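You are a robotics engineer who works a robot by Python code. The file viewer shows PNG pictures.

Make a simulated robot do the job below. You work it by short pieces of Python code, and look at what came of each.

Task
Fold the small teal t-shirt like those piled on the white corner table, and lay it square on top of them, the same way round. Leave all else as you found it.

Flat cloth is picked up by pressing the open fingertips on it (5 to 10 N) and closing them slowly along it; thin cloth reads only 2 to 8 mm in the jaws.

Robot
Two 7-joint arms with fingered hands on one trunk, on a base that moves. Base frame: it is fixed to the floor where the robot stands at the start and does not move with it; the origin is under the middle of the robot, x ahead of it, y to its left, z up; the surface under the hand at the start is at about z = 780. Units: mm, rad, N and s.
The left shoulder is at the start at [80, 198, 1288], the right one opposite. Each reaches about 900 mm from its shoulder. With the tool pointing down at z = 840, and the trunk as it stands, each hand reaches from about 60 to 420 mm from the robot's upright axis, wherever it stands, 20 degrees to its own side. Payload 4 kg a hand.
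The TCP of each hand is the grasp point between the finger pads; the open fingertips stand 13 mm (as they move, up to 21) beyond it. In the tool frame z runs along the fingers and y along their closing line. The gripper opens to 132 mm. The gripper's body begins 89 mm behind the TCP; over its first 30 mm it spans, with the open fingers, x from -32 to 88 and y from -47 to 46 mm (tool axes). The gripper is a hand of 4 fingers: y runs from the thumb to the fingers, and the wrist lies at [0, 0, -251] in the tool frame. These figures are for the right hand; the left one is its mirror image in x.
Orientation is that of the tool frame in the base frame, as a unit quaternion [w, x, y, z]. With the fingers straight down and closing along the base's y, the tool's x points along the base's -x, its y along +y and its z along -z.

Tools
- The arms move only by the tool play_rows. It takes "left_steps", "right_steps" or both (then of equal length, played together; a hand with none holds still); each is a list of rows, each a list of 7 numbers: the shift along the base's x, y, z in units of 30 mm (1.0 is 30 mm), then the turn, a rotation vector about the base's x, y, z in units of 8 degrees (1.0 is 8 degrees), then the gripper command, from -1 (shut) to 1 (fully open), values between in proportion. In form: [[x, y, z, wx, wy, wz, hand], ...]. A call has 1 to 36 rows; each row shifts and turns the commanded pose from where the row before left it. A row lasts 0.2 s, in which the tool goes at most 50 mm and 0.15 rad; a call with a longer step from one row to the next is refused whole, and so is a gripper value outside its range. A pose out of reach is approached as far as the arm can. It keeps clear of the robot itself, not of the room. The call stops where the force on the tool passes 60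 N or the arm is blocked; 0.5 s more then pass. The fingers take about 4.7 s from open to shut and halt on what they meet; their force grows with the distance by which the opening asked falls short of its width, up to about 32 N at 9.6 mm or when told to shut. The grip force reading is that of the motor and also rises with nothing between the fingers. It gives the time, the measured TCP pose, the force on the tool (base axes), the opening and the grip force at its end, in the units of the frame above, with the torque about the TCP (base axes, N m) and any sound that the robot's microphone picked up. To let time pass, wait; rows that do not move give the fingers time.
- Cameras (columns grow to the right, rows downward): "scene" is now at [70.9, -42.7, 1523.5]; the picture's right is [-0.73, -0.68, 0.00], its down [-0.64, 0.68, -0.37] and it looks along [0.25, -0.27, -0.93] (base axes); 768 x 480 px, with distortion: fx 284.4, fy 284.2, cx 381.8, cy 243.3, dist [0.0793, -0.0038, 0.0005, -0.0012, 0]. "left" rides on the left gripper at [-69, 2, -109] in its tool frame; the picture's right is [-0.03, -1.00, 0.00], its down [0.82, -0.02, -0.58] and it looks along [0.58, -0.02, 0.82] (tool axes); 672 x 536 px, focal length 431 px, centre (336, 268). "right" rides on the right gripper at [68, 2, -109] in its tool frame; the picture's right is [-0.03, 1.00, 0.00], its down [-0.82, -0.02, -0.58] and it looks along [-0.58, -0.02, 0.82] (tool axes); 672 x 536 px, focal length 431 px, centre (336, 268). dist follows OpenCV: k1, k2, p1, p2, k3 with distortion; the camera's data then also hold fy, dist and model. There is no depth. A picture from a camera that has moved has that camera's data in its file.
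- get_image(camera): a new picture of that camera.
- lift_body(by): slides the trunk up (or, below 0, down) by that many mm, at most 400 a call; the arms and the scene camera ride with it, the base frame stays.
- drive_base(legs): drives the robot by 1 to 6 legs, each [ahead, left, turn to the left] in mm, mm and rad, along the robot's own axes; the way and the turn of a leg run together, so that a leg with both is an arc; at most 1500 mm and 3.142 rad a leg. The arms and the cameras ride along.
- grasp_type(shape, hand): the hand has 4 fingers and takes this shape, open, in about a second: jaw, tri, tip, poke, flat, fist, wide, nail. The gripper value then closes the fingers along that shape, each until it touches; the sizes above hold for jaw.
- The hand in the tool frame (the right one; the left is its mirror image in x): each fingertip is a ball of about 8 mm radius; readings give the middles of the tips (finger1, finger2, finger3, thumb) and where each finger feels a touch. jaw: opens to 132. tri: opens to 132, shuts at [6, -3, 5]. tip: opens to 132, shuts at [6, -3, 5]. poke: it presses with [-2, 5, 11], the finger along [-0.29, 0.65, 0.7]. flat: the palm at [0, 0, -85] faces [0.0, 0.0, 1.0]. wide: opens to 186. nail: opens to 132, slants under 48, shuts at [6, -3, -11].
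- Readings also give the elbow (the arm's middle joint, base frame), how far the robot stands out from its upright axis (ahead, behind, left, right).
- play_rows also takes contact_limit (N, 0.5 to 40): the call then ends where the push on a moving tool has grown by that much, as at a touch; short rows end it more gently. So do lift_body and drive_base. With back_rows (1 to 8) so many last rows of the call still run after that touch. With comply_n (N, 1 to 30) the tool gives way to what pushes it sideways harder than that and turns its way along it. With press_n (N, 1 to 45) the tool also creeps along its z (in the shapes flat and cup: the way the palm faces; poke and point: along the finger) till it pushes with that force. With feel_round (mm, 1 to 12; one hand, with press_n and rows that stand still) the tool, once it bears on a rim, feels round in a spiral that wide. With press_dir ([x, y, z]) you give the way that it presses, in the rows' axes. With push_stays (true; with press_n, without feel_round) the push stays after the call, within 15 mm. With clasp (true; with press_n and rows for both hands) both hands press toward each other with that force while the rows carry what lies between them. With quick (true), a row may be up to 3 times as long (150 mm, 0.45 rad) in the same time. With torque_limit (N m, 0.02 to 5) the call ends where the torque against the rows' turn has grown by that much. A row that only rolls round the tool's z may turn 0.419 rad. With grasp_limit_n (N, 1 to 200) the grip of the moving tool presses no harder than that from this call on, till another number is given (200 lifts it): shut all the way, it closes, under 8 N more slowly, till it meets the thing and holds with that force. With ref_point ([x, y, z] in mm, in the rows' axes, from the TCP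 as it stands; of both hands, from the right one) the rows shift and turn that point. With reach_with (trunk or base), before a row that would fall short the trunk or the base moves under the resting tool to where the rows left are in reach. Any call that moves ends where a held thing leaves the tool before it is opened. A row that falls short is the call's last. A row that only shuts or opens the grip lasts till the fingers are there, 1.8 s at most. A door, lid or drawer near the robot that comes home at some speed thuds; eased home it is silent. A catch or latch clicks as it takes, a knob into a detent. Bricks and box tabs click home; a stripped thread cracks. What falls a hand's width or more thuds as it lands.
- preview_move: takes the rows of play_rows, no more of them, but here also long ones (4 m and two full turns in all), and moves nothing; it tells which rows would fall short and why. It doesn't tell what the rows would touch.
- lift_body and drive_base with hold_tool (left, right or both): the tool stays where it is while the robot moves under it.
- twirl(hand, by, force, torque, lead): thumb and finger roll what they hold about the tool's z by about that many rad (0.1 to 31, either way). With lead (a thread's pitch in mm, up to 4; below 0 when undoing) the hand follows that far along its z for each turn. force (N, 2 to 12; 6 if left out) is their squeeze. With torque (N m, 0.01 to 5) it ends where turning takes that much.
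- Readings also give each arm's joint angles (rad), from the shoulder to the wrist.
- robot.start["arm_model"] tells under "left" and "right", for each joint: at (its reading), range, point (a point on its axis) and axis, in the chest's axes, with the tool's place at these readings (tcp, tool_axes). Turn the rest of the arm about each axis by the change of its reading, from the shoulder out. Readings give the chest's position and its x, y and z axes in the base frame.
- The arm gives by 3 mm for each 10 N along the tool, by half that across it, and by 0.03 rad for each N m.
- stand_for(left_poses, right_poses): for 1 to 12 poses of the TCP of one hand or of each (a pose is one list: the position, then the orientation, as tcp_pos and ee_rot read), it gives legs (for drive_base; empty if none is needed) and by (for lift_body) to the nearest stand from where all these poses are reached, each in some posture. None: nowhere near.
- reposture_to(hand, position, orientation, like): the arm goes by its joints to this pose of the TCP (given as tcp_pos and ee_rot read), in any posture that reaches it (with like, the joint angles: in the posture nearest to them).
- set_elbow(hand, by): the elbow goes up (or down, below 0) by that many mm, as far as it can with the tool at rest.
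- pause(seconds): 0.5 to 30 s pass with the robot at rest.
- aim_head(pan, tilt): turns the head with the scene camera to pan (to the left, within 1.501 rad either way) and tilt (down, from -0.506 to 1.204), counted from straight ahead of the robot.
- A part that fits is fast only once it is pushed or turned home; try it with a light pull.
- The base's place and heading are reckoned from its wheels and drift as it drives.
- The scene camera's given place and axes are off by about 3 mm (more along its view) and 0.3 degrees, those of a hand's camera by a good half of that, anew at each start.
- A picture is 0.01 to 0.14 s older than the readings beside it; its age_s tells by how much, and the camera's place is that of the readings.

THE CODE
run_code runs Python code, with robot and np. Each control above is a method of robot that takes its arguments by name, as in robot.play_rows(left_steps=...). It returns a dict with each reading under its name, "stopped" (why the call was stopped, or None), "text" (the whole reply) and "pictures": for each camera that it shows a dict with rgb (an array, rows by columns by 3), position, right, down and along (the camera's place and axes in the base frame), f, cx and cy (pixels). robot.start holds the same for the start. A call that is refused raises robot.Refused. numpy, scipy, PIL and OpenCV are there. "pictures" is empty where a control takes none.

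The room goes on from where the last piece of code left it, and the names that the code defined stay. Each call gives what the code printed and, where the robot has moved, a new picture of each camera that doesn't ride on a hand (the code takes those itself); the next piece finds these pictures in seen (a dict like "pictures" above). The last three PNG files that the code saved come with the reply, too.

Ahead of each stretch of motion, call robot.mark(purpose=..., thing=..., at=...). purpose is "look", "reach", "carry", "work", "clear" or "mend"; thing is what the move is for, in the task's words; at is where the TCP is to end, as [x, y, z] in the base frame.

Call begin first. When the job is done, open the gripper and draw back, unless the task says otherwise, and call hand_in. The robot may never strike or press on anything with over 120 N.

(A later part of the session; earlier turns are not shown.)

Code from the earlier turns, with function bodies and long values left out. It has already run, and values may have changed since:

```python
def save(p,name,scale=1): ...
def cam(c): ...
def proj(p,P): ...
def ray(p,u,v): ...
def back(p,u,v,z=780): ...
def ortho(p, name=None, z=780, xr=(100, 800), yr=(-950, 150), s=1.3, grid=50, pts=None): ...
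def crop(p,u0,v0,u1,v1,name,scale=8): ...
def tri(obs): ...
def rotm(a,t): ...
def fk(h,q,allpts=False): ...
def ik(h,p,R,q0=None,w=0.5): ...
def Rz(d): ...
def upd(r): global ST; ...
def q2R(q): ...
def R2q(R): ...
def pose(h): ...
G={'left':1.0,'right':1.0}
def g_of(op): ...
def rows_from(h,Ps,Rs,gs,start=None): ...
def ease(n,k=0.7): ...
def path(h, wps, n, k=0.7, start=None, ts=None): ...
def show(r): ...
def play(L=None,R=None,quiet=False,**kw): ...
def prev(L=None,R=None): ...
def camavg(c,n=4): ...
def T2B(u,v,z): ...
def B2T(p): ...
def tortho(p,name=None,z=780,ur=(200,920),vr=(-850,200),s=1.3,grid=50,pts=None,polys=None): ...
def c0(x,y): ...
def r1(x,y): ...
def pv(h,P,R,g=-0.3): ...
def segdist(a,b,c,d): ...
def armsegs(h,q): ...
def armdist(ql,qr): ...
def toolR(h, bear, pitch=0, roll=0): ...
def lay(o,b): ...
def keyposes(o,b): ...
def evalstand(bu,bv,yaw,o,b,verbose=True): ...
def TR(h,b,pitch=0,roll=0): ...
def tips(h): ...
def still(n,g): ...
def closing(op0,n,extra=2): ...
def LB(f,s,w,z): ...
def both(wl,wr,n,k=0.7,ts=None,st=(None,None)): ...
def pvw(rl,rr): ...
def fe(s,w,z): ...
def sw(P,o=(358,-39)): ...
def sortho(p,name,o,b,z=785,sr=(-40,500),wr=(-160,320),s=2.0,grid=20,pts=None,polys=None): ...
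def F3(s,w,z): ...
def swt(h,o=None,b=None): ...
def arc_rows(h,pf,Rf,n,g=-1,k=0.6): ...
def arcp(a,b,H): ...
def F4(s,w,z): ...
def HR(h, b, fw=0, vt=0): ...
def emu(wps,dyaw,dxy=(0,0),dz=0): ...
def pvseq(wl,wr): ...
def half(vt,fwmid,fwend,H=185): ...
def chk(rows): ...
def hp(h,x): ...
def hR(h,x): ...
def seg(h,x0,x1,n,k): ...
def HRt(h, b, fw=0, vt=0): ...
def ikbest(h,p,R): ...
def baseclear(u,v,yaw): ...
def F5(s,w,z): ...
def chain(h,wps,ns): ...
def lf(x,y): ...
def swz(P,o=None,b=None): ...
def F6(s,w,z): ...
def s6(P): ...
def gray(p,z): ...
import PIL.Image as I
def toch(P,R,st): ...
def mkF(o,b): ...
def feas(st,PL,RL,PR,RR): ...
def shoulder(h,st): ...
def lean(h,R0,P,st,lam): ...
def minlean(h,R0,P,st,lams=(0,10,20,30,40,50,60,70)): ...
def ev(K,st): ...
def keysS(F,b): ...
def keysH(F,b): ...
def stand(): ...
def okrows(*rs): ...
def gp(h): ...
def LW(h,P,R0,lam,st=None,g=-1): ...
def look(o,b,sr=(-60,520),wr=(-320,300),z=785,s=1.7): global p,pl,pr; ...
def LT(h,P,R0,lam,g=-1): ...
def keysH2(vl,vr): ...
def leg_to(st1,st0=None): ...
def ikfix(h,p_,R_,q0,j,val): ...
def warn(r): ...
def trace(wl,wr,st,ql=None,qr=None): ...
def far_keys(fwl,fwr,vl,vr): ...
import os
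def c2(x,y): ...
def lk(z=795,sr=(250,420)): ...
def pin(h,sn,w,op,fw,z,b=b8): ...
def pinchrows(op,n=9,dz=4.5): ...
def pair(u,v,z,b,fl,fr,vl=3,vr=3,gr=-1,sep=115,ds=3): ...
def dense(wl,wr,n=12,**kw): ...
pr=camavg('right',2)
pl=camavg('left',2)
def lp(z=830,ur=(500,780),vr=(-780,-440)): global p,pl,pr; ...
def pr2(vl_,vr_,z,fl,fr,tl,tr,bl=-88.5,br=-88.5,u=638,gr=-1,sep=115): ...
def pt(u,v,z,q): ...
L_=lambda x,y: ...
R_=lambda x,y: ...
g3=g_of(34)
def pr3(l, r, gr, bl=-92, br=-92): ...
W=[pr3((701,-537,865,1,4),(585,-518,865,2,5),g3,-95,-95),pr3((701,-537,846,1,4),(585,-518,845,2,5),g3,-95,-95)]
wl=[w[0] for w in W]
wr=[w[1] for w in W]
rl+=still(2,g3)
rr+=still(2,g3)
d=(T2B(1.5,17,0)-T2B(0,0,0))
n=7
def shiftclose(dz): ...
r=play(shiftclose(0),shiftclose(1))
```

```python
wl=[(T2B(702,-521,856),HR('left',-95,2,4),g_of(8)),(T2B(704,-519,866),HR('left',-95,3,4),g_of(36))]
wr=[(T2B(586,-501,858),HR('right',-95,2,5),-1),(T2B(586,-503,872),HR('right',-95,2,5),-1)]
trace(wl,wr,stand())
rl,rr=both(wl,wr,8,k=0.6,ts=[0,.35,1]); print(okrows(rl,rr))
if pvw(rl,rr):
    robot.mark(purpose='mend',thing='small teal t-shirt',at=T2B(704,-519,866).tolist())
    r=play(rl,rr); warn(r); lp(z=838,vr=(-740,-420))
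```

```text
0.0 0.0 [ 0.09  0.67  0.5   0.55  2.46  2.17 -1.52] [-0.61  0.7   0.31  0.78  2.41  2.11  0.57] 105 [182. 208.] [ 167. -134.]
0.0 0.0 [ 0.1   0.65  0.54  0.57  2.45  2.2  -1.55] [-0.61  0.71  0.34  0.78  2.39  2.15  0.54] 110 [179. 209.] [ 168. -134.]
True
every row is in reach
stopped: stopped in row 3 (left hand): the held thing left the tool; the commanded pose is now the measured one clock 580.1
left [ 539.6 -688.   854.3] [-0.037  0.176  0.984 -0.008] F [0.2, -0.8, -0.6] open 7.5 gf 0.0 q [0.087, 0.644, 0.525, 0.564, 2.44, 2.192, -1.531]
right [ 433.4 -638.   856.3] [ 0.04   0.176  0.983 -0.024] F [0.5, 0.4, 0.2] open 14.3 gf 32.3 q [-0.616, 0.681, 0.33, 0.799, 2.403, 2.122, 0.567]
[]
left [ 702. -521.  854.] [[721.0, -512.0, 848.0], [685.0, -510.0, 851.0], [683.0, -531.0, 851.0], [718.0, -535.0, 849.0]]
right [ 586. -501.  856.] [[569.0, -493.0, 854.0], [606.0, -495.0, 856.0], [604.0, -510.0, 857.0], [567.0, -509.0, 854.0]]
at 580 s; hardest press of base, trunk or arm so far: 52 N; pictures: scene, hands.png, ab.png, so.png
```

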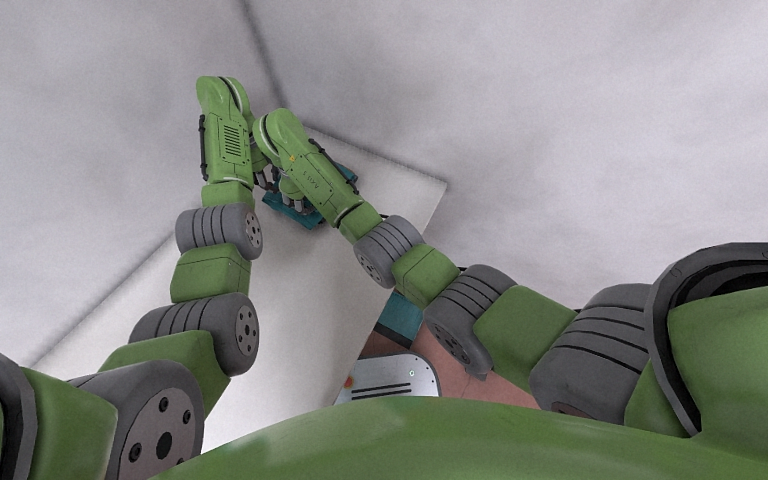

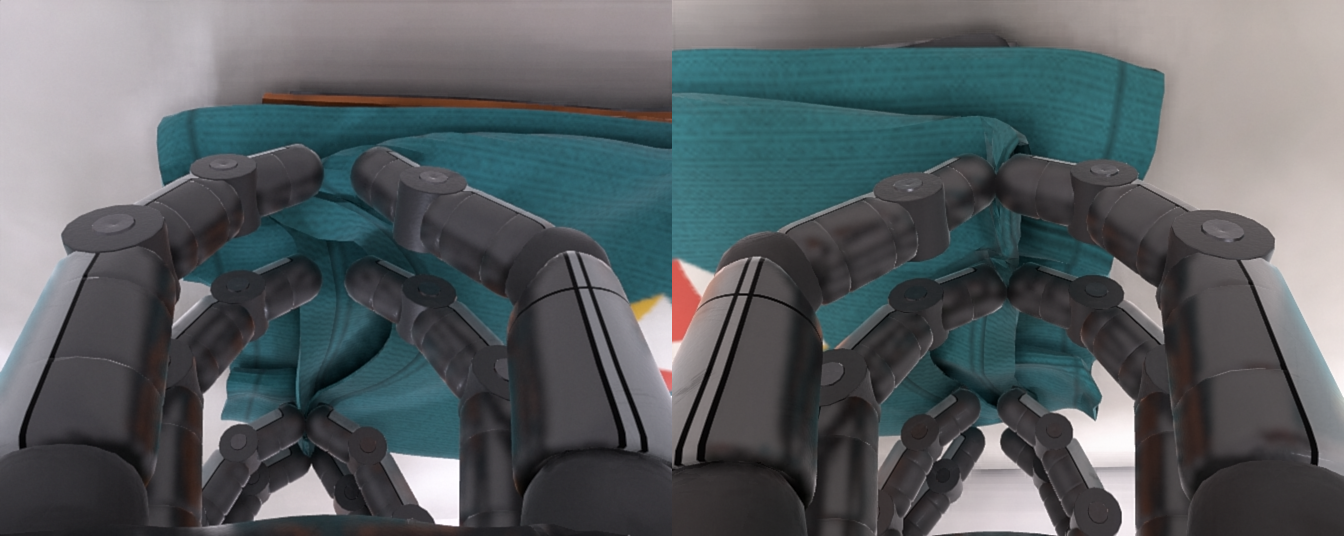

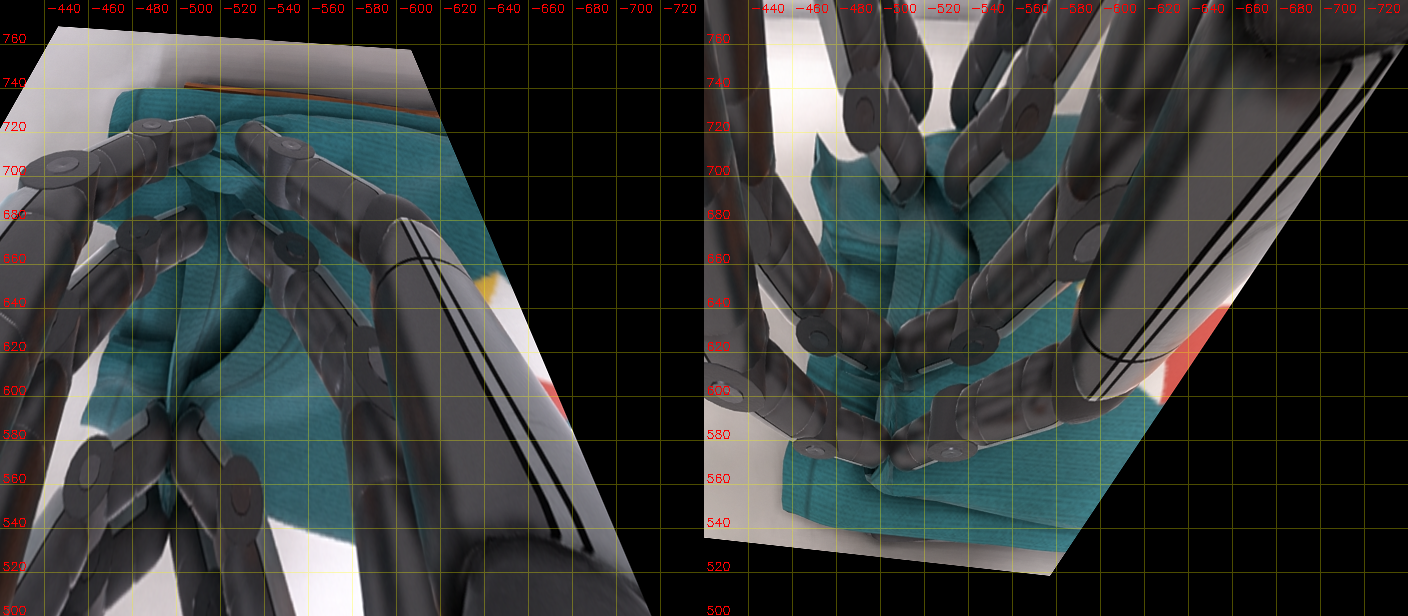

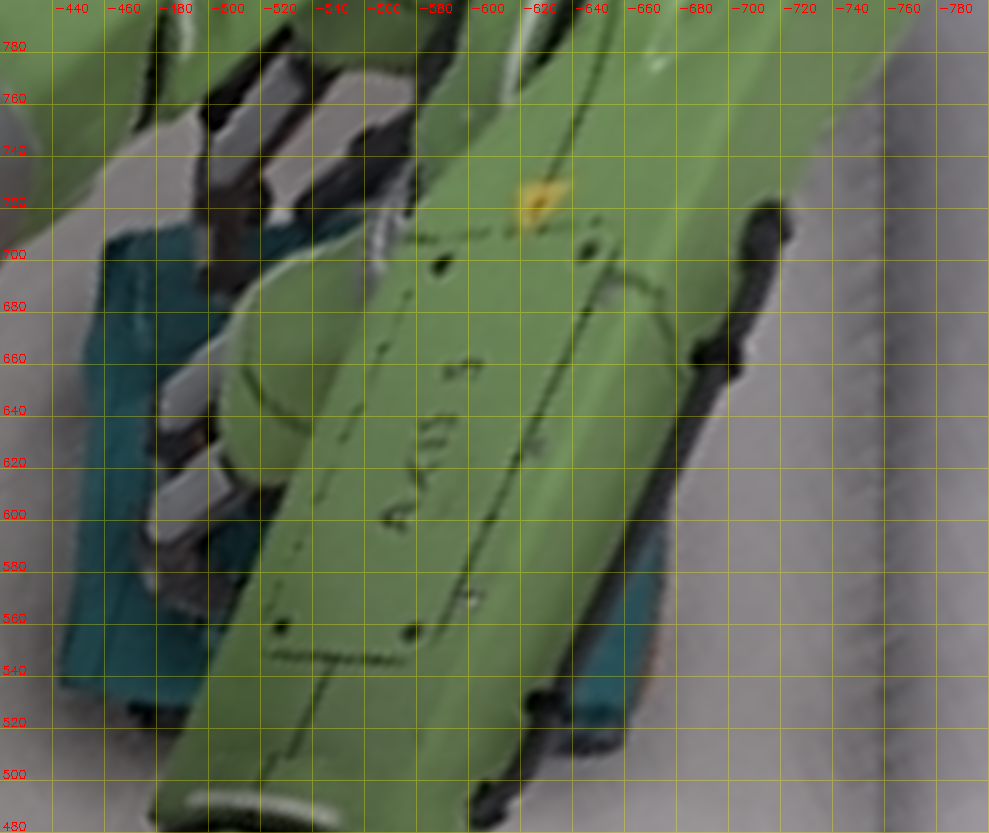

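```python
G['left']=g_of(8)
wl=[(T2B(704,-512,866),HR('left',-95,3,4),g_of(36))]
wr=[(T2B(586,-503,874),HR('right',-95,2,5),-1)]
rl,rr=both(wl,wr,6,k=0.6); print(okrows(rl,rr))
r=play(rl,rr); warn(r); lp(z=840,vr=(-740,-420))
I.fromarray(pl['rgb'][60:460,140:520].astype(np.uint8)).resize((1140,1200),I.LANCZOS).save('cl.png'); os.remove('so.png')
```

```text
True
stopped: None clock 581.9
left [ 544.3 -679.7  866. ] [-0.039  0.177  0.983 -0.017] F [-0.7, -1.1, -0.6] open 35.4 gf 0.0 q [0.106, 0.583, 0.604, 0.595, 2.417, 2.251, -1.583]
right [ 432.6 -639.7  874.5] [ 0.041  0.176  0.983 -0.024] F [-0.5, -0.1, -0.9] open 14.3 gf 32.0 q [-0.613, 0.679, 0.37, 0.803, 2.365, 2.185, 0.527]
[]
left [ 704. -512.  866.] [[724.0, -489.0, 858.0], [688.0, -484.0, 861.0], [684.0, -536.0, 863.0], [720.0, -539.0, 861.0]]
right [ 586. -503.  874.] [[569.0, -497.0, 871.0], [605.0, -497.0, 874.0], [603.0, -512.0, 875.0], [567.0, -510.0, 872.0]]
at 583 s; hardest press of base, trunk or arm so far: 52 N; pictures: scene, hands.png, ab.png, cl.png
```

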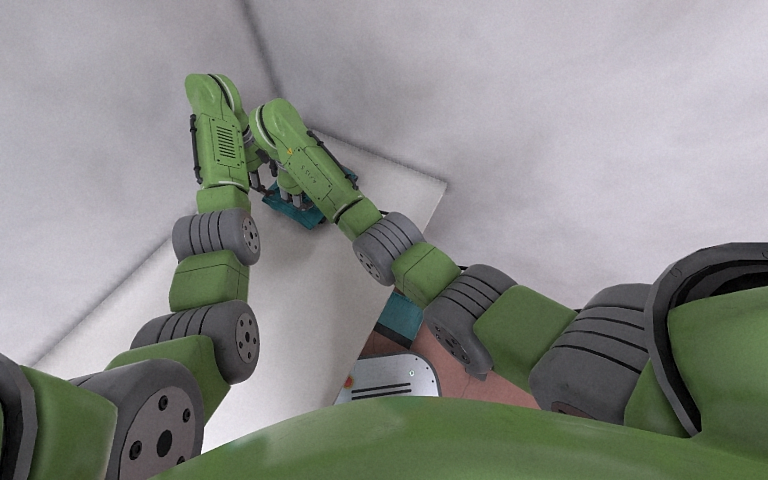

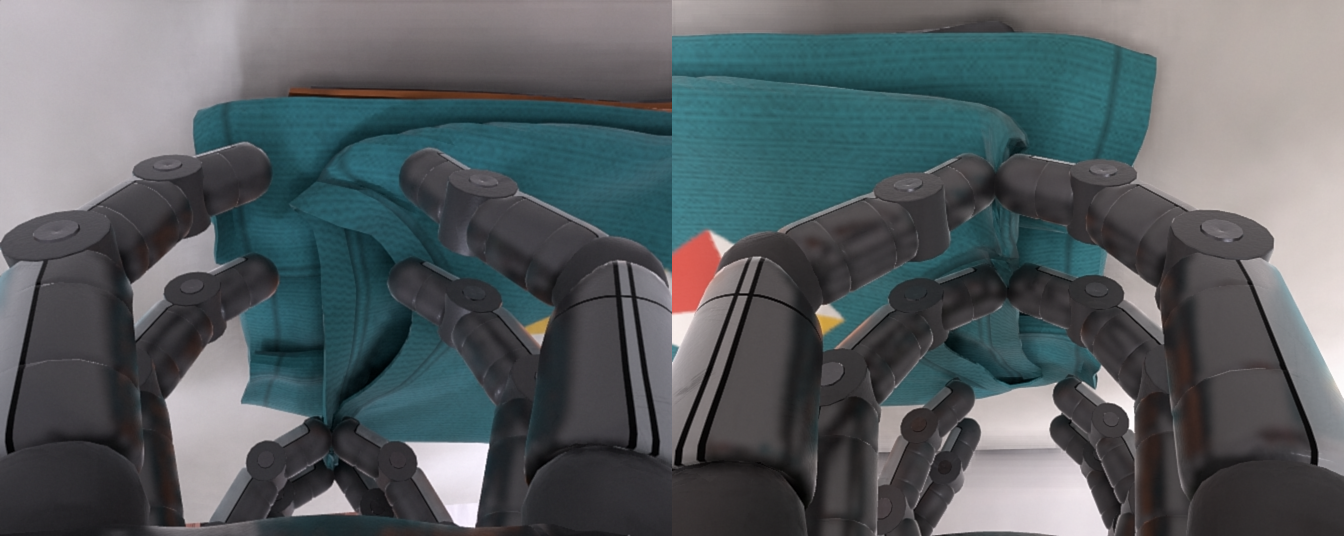

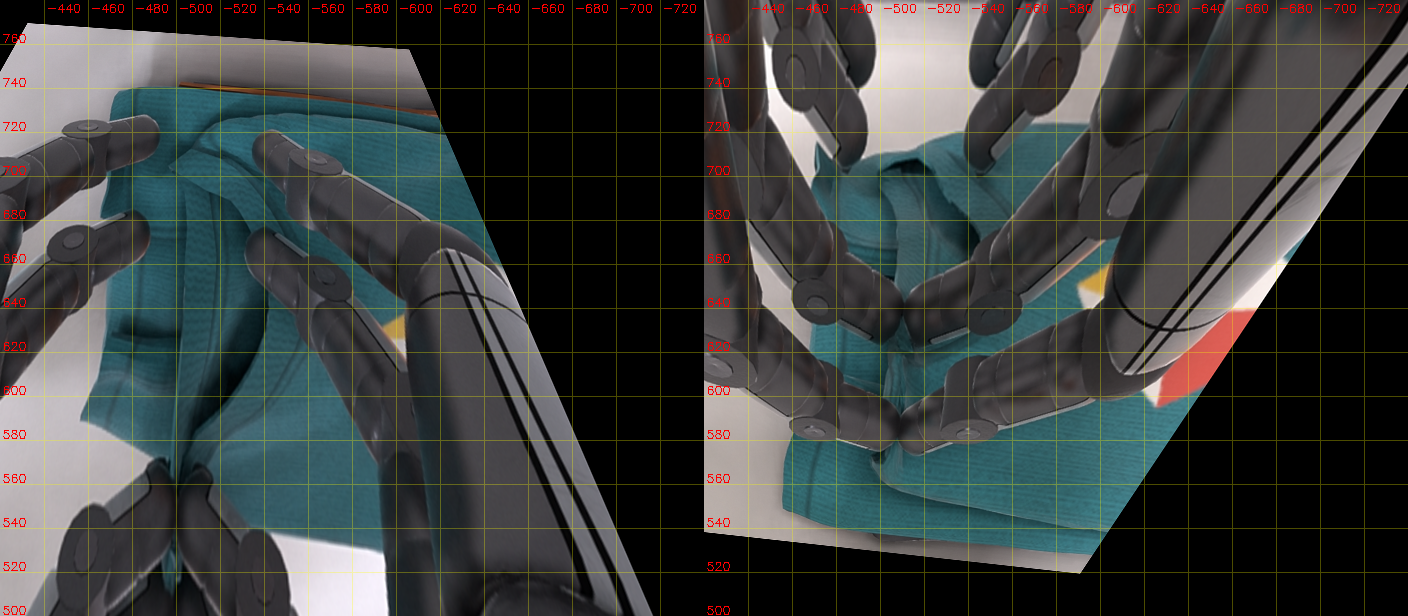

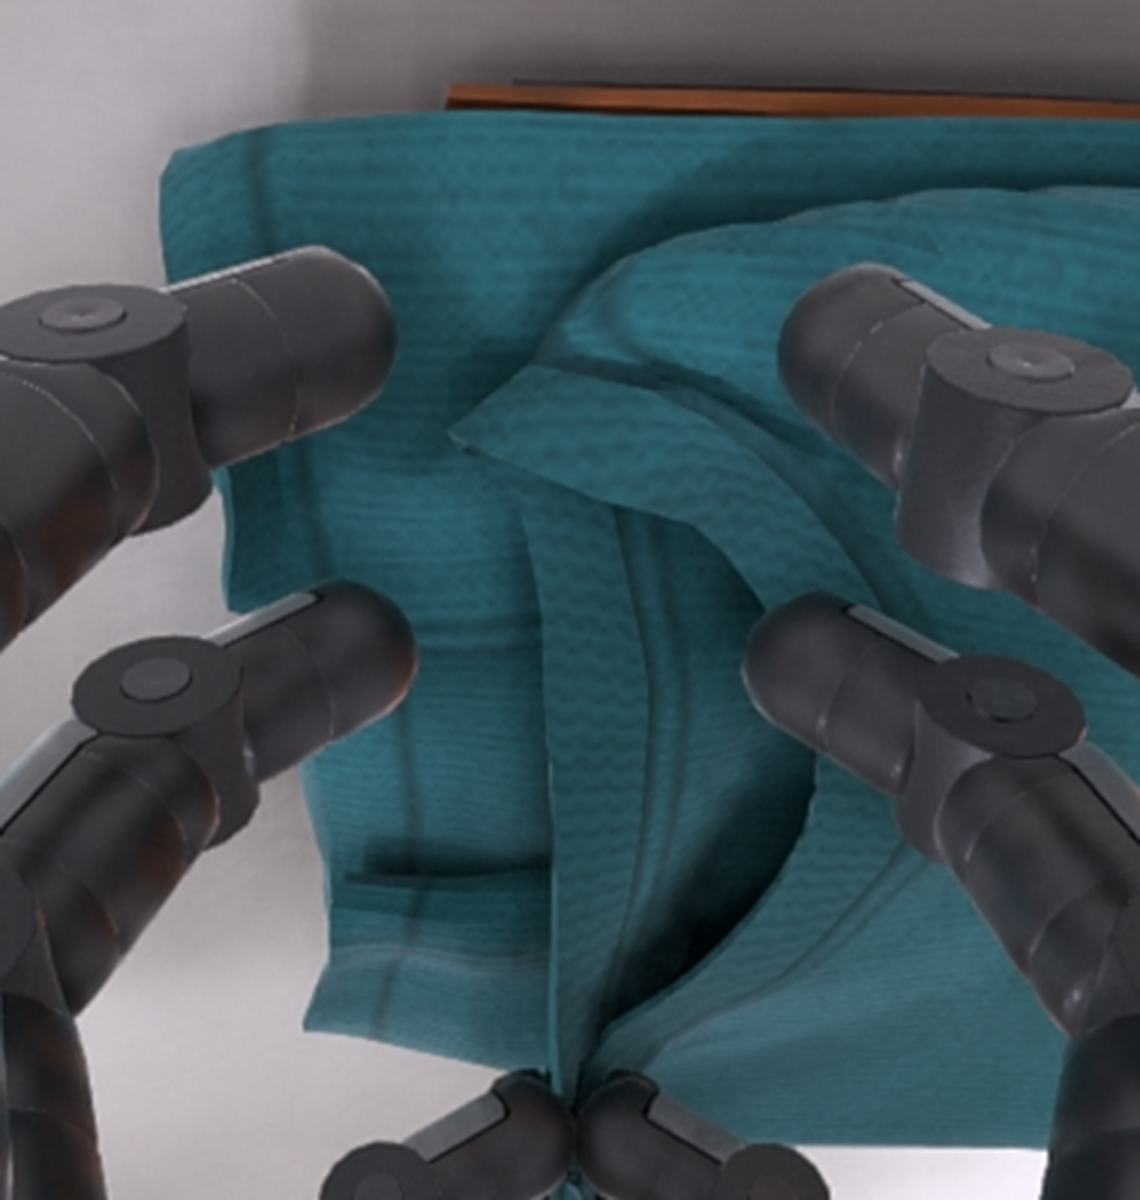

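```python
bL=-102; e=np.radians(bL); S=np.array([np.cos(e),np.sin(e),0])
P0=np.array([705,-513,843.5])
wl=[(T2B(*P0[:2],856),HR('left',bL,2,4),g3),(T2B(*P0),HR('left',bL,2,4),g3)]
trace(wl+[(T2B(*(P0+17*S+[0,0,-5])),HR('left',bL,2,4),g3)],[pose('right')+(-1,)]*3,stand())
rl=path('left',wl,6,0.6,ts=[0,.5,1])+still(1,g3)
d=T2B(*(17*S))-T2B(0,0,0); n=7
rl+=[list(np.r_[(d/n+[0,0,-dz])/30,0,0,0,g_of(o)]) for o,dz in zip(np.linspace(34,0,n+1)[1:],[0,0,.5,.8,1.1,1.3,1.3])]+still(2,-1)
print(okrows(rl),pvw(rl,still(len(rl),-1)))
```

```text
0.0 0.0 [ 0.1   0.65  0.53  0.54  2.44  2.18 -1.66] [-0.61  0.7   0.35  0.78  2.38  2.16  0.54] 111 [180. 209.] [ 167. -134.]
0.0 0.0 [ 0.1   0.66  0.49  0.54  2.47  2.14 -1.64] [-0.61  0.7   0.35  0.78  2.38  2.16  0.54] 111 [181. 209.] [ 167. -134.]
0.0 0.0 [ 0.08  0.74  0.4   0.5   2.51  2.07 -1.58] [-0.61  0.7   0.35  0.78  2.38  2.16  0.54] 100 [192. 208.] [ 167. -134.]
every row is in reach
True True
at 585 s; hardest press of base, trunk or arm so far: 52 N; pictures: scene
```

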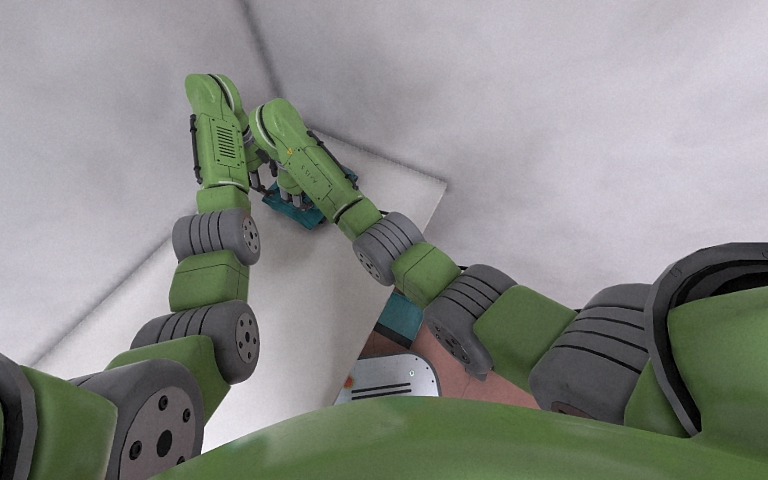

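```python
rr=path('right',[(T2B(586,-504,872),HR('right',-95,2,7),-1)],6,0.6); rr+=still(len(rl)-len(rr),-1)
r=play(rl,rr); warn(r); lp(z=840,vr=(-740,-420))
I.fromarray(pl['rgb'][60:460,140:520].astype(np.uint8)).resize((1140,1200),I.LANCZOS).save('cl.png'); os.remove('so.png')
```

```text
stopped: None clock 591.5
left [ 537.3 -695.9  839.8] [-0.037  0.236  0.971 -0.012] F [2.1, 0.9, 2.3] open 9.2 gf 31.9 q [0.079, 0.695, 0.452, 0.532, 2.496, 2.103, -1.595]
right [ 431.6 -640.1  871.7] [ 0.057  0.173  0.983 -0.028] F [-0.6, -0.7, -0.1] open 13.3 gf 32.2 q [-0.607, 0.637, 0.382, 0.85, 2.389, 2.162, 0.531]
[]
left [ 702. -529.  840.] [[720.0, -531.0, 839.0], [685.0, -522.0, 840.0], [683.0, -530.0, 840.0], [719.0, -538.0, 837.0]]
right [ 585. -504.  872.] [[569.0, -497.0, 868.0], [603.0, -497.0, 873.0], [603.0, -513.0, 873.0], [568.0, -510.0, 868.0]]
at 592 s; hardest press of base, trunk or arm so far: 52 N; pictures: scene, hands.png, ab.png, cl.png
```

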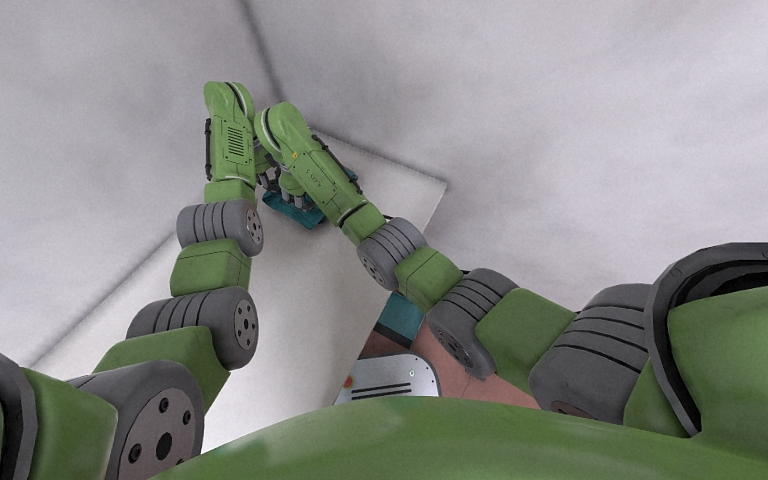

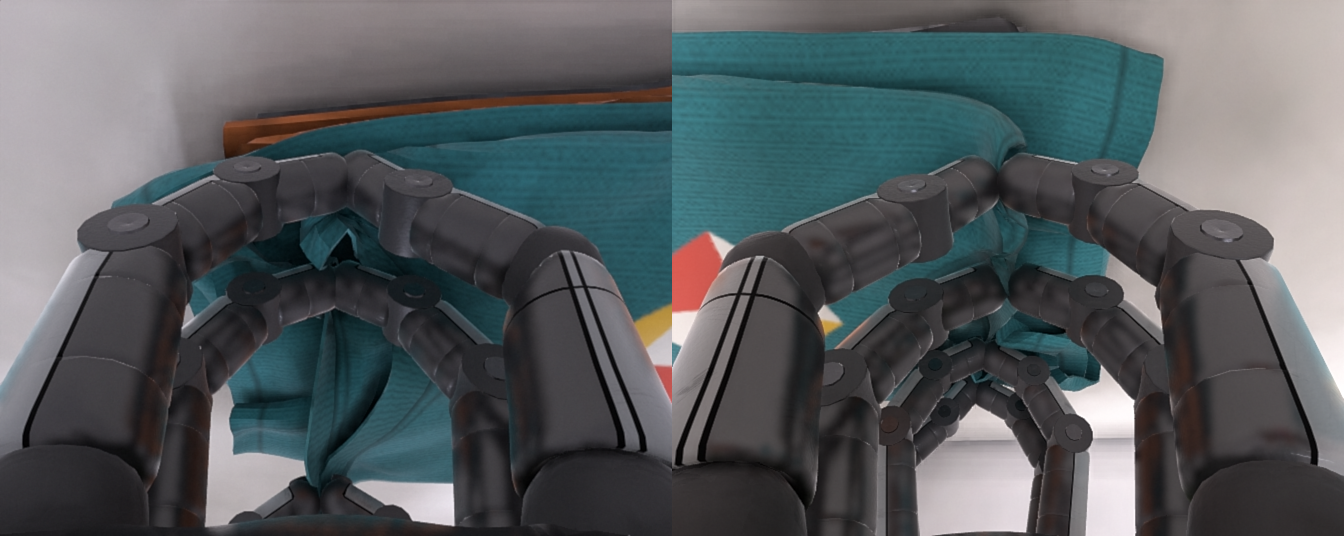

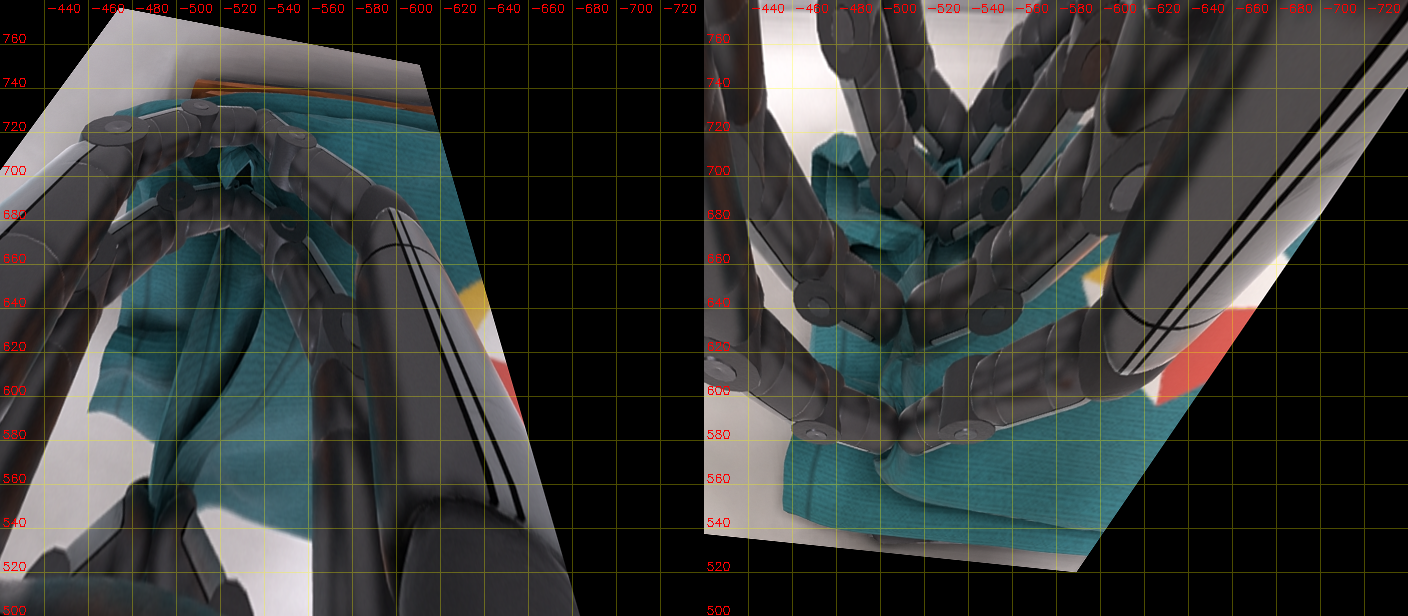

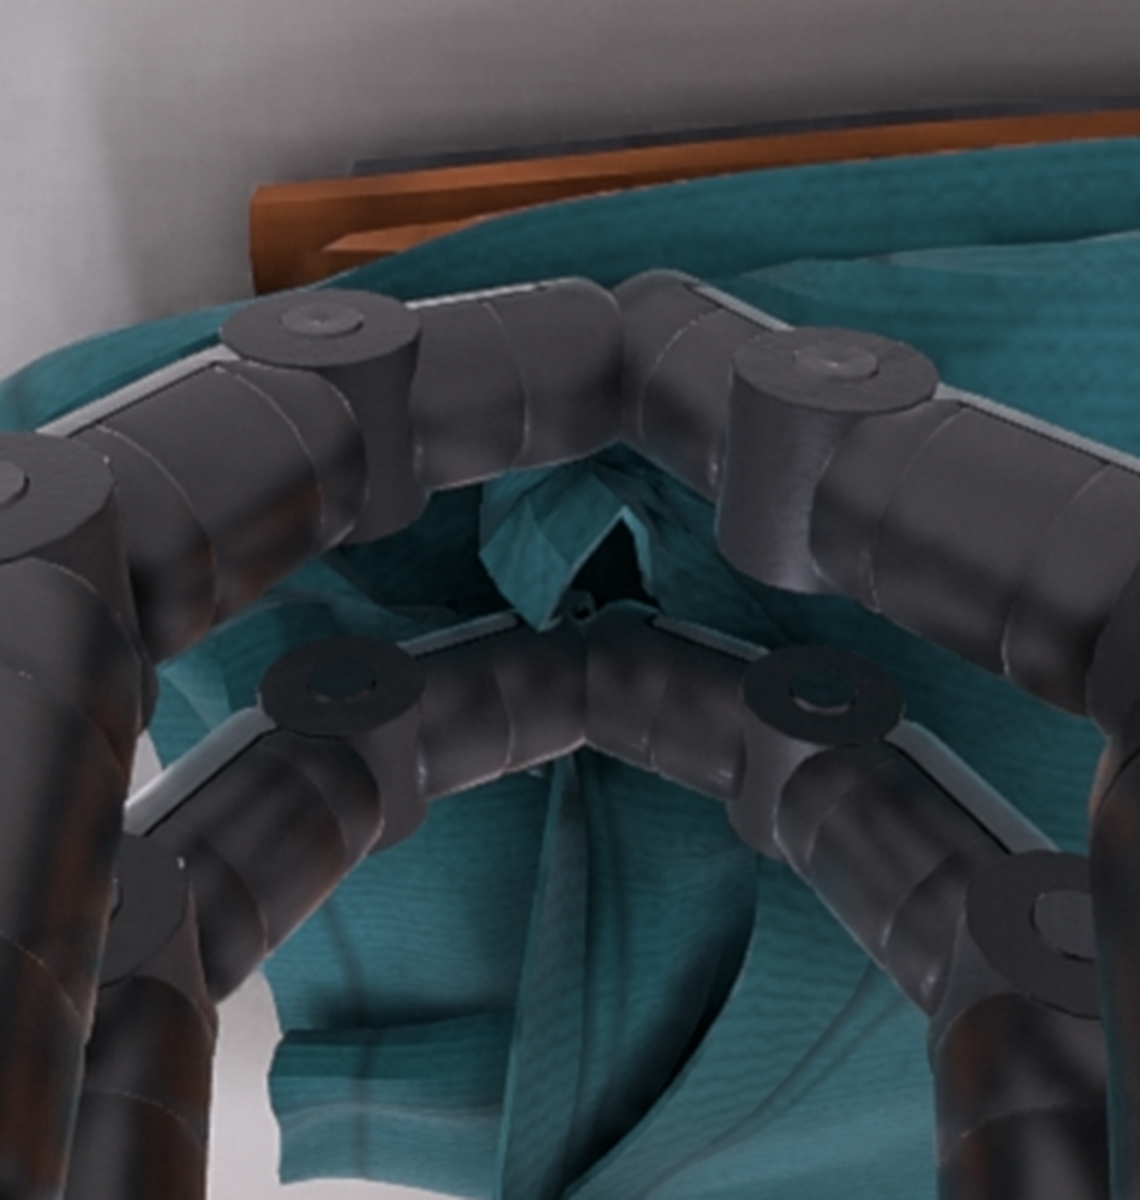

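```python
rl=path('left',[(T2B(702,-527,852),HR('left',-101,2,4),-1),(T2B(702,-521,868),HR('left',-99,2,4),-1)],6,0.6); print(okrows(rl))
r=play(rl,None); warn(r); lp(z=840,vr=(-740,-420))
I.fromarray(pl['rgb'][60:460,140:520].astype(np.uint8)).resize((1140,1200),I.LANCZOS).save('cl.png'); os.remove('so.png')
```

```text
True
stopped: stopped in row 6 (left hand): the held thing left the tool; the commanded pose is now the measured one clock 595.2
left [ 538.7 -689.2  863.5] [-0.036  0.217  0.976 -0.009] F [-1.0, 0.6, 0.8] open 2.7 gf 0.1 q [0.084, 0.644, 0.555, 0.548, 2.426, 2.215, -1.623]
right [ 431.8 -640.4  871.6] [ 0.057  0.173  0.983 -0.028] F [-0.2, -0.1, -0.1] open 13.3 gf 32.0 q [-0.607, 0.637, 0.382, 0.85, 2.389, 2.162, 0.531]
[]
left [ 701. -523.  864.] [[720.0, -520.0, 858.0], [685.0, -511.0, 859.0], [684.0, -528.0, 861.0], [717.0, -535.0, 857.0]]
right [ 585. -504.  872.] [[569.0, -495.0, 866.0], [604.0, -497.0, 872.0], [603.0, -513.0, 872.0], [568.0, -510.0, 868.0]]
at 595 s; hardest press of base, trunk or arm so far: 52 N; pictures: scene, hands.png, ab.png, cl.png
```

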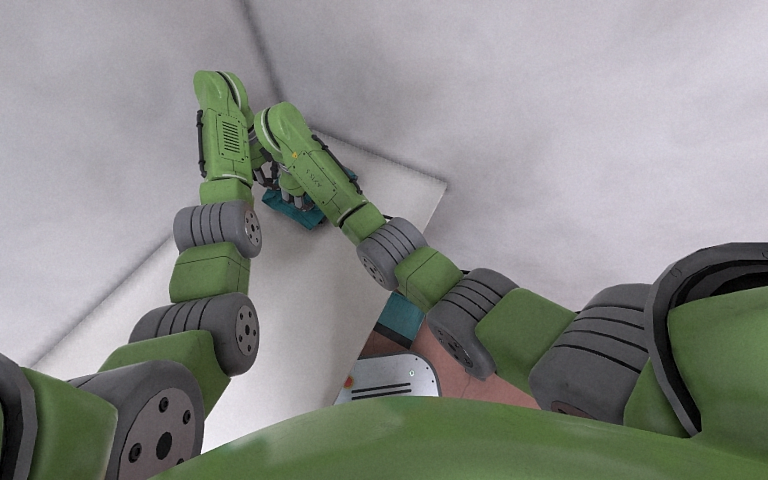

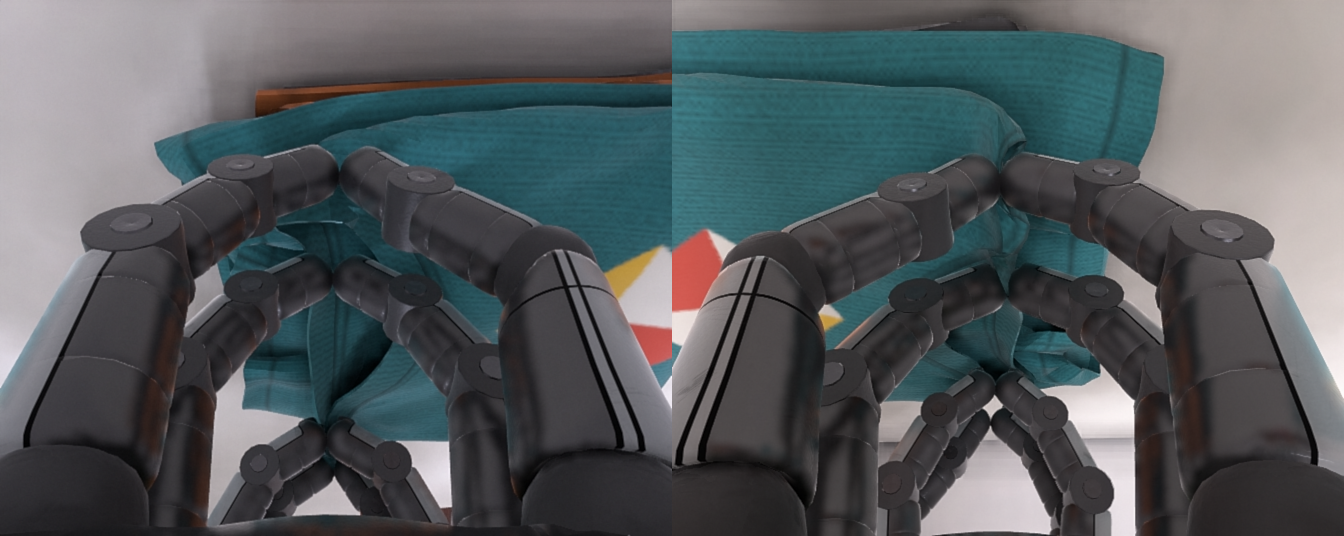

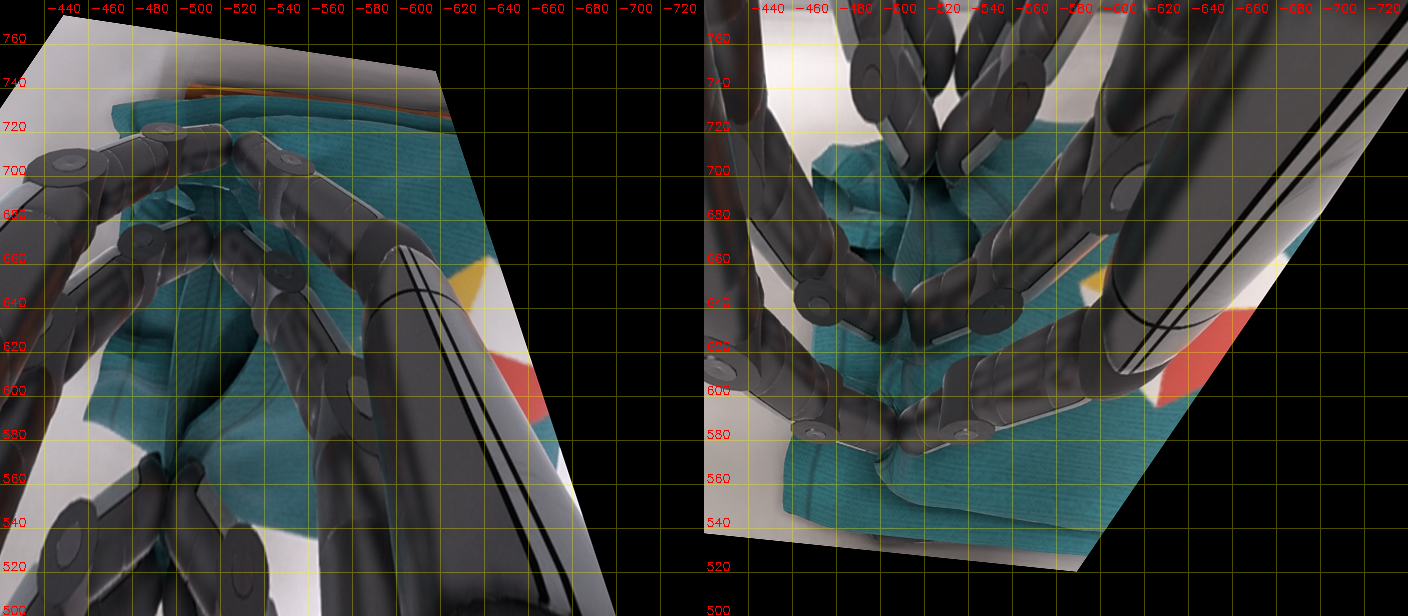

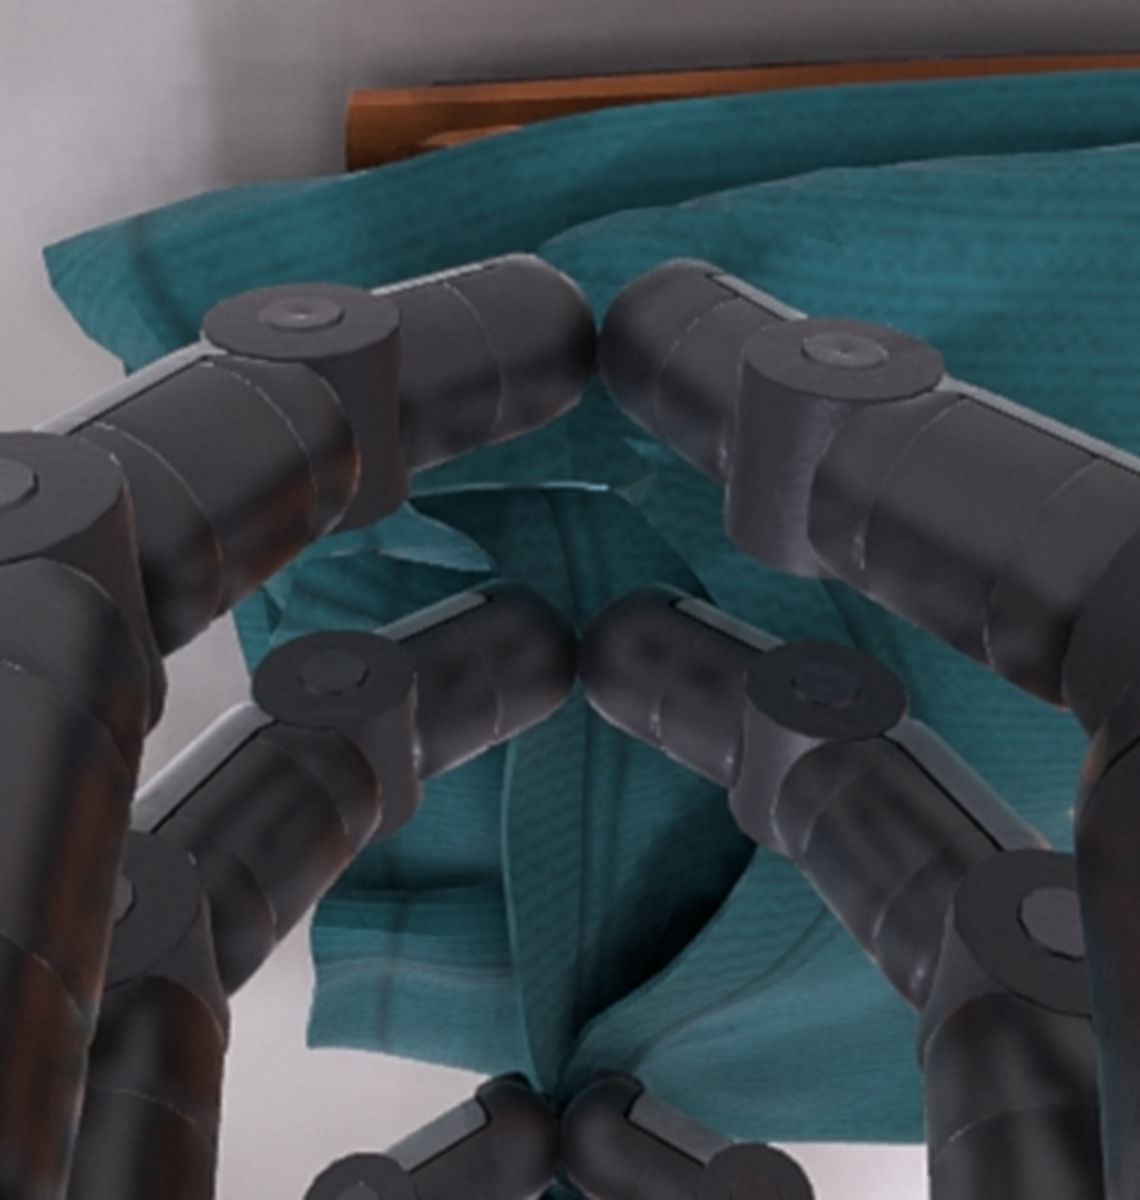

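```python
g54=g_of(54); G['left']=g_of(3)
wl=[(T2B(704,-538,866),HR('left',-99,2,4),g54)]
trace(wl,[pose('right')+(-1,)],stand())
rl=path('left',wl,9,0.4); print(okrows(rl))
r=play(rl,None); warn(r); lp(z=840,vr=(-740,-420))
I.fromarray(pl['rgb'][60:460,100:480].astype(np.uint8)).resize((1140,1200),I.LANCZOS).save('cl.png'); os.remove('so.png')
```

```text
0.0 0.0 [ 0.07  0.79  0.42  0.49  2.48  2.13 -1.55] [-0.6   0.66  0.36  0.83  2.4   2.14  0.54] 105 [197. 207.] [ 163. -138.]
True
stopped: None clock 597.7
left [ 537.2 -704.8  866.2] [-0.037  0.213  0.976 -0.009] F [-0.3, 1.4, 0.7] open 53.0 gf 0.0 q [0.072, 0.747, 0.463, 0.504, 2.459, 2.161, -1.573]
right [ 431.9 -640.4  871.6] [ 0.057  0.173  0.983 -0.028] F [-0.1, -0.3, -0.2] open 13.3 gf 32.1 q [-0.607, 0.637, 0.382, 0.85, 2.388, 2.162, 0.531]
[]
left [ 704. -538.  866.] [[727.0, -507.0, 858.0], [692.0, -500.0, 862.0], [681.0, -569.0, 863.0], [715.0, -576.0, 862.0]]
right [ 586. -504.  872.] [[569.0, -495.0, 866.0], [604.0, -497.0, 872.0], [603.0, -513.0, 872.0], [568.0, -510.0, 868.0]]
at 598 s; hardest press of base, trunk or arm so far: 52 N; pictures: scene, hands.png, ab.png, cl.png
```

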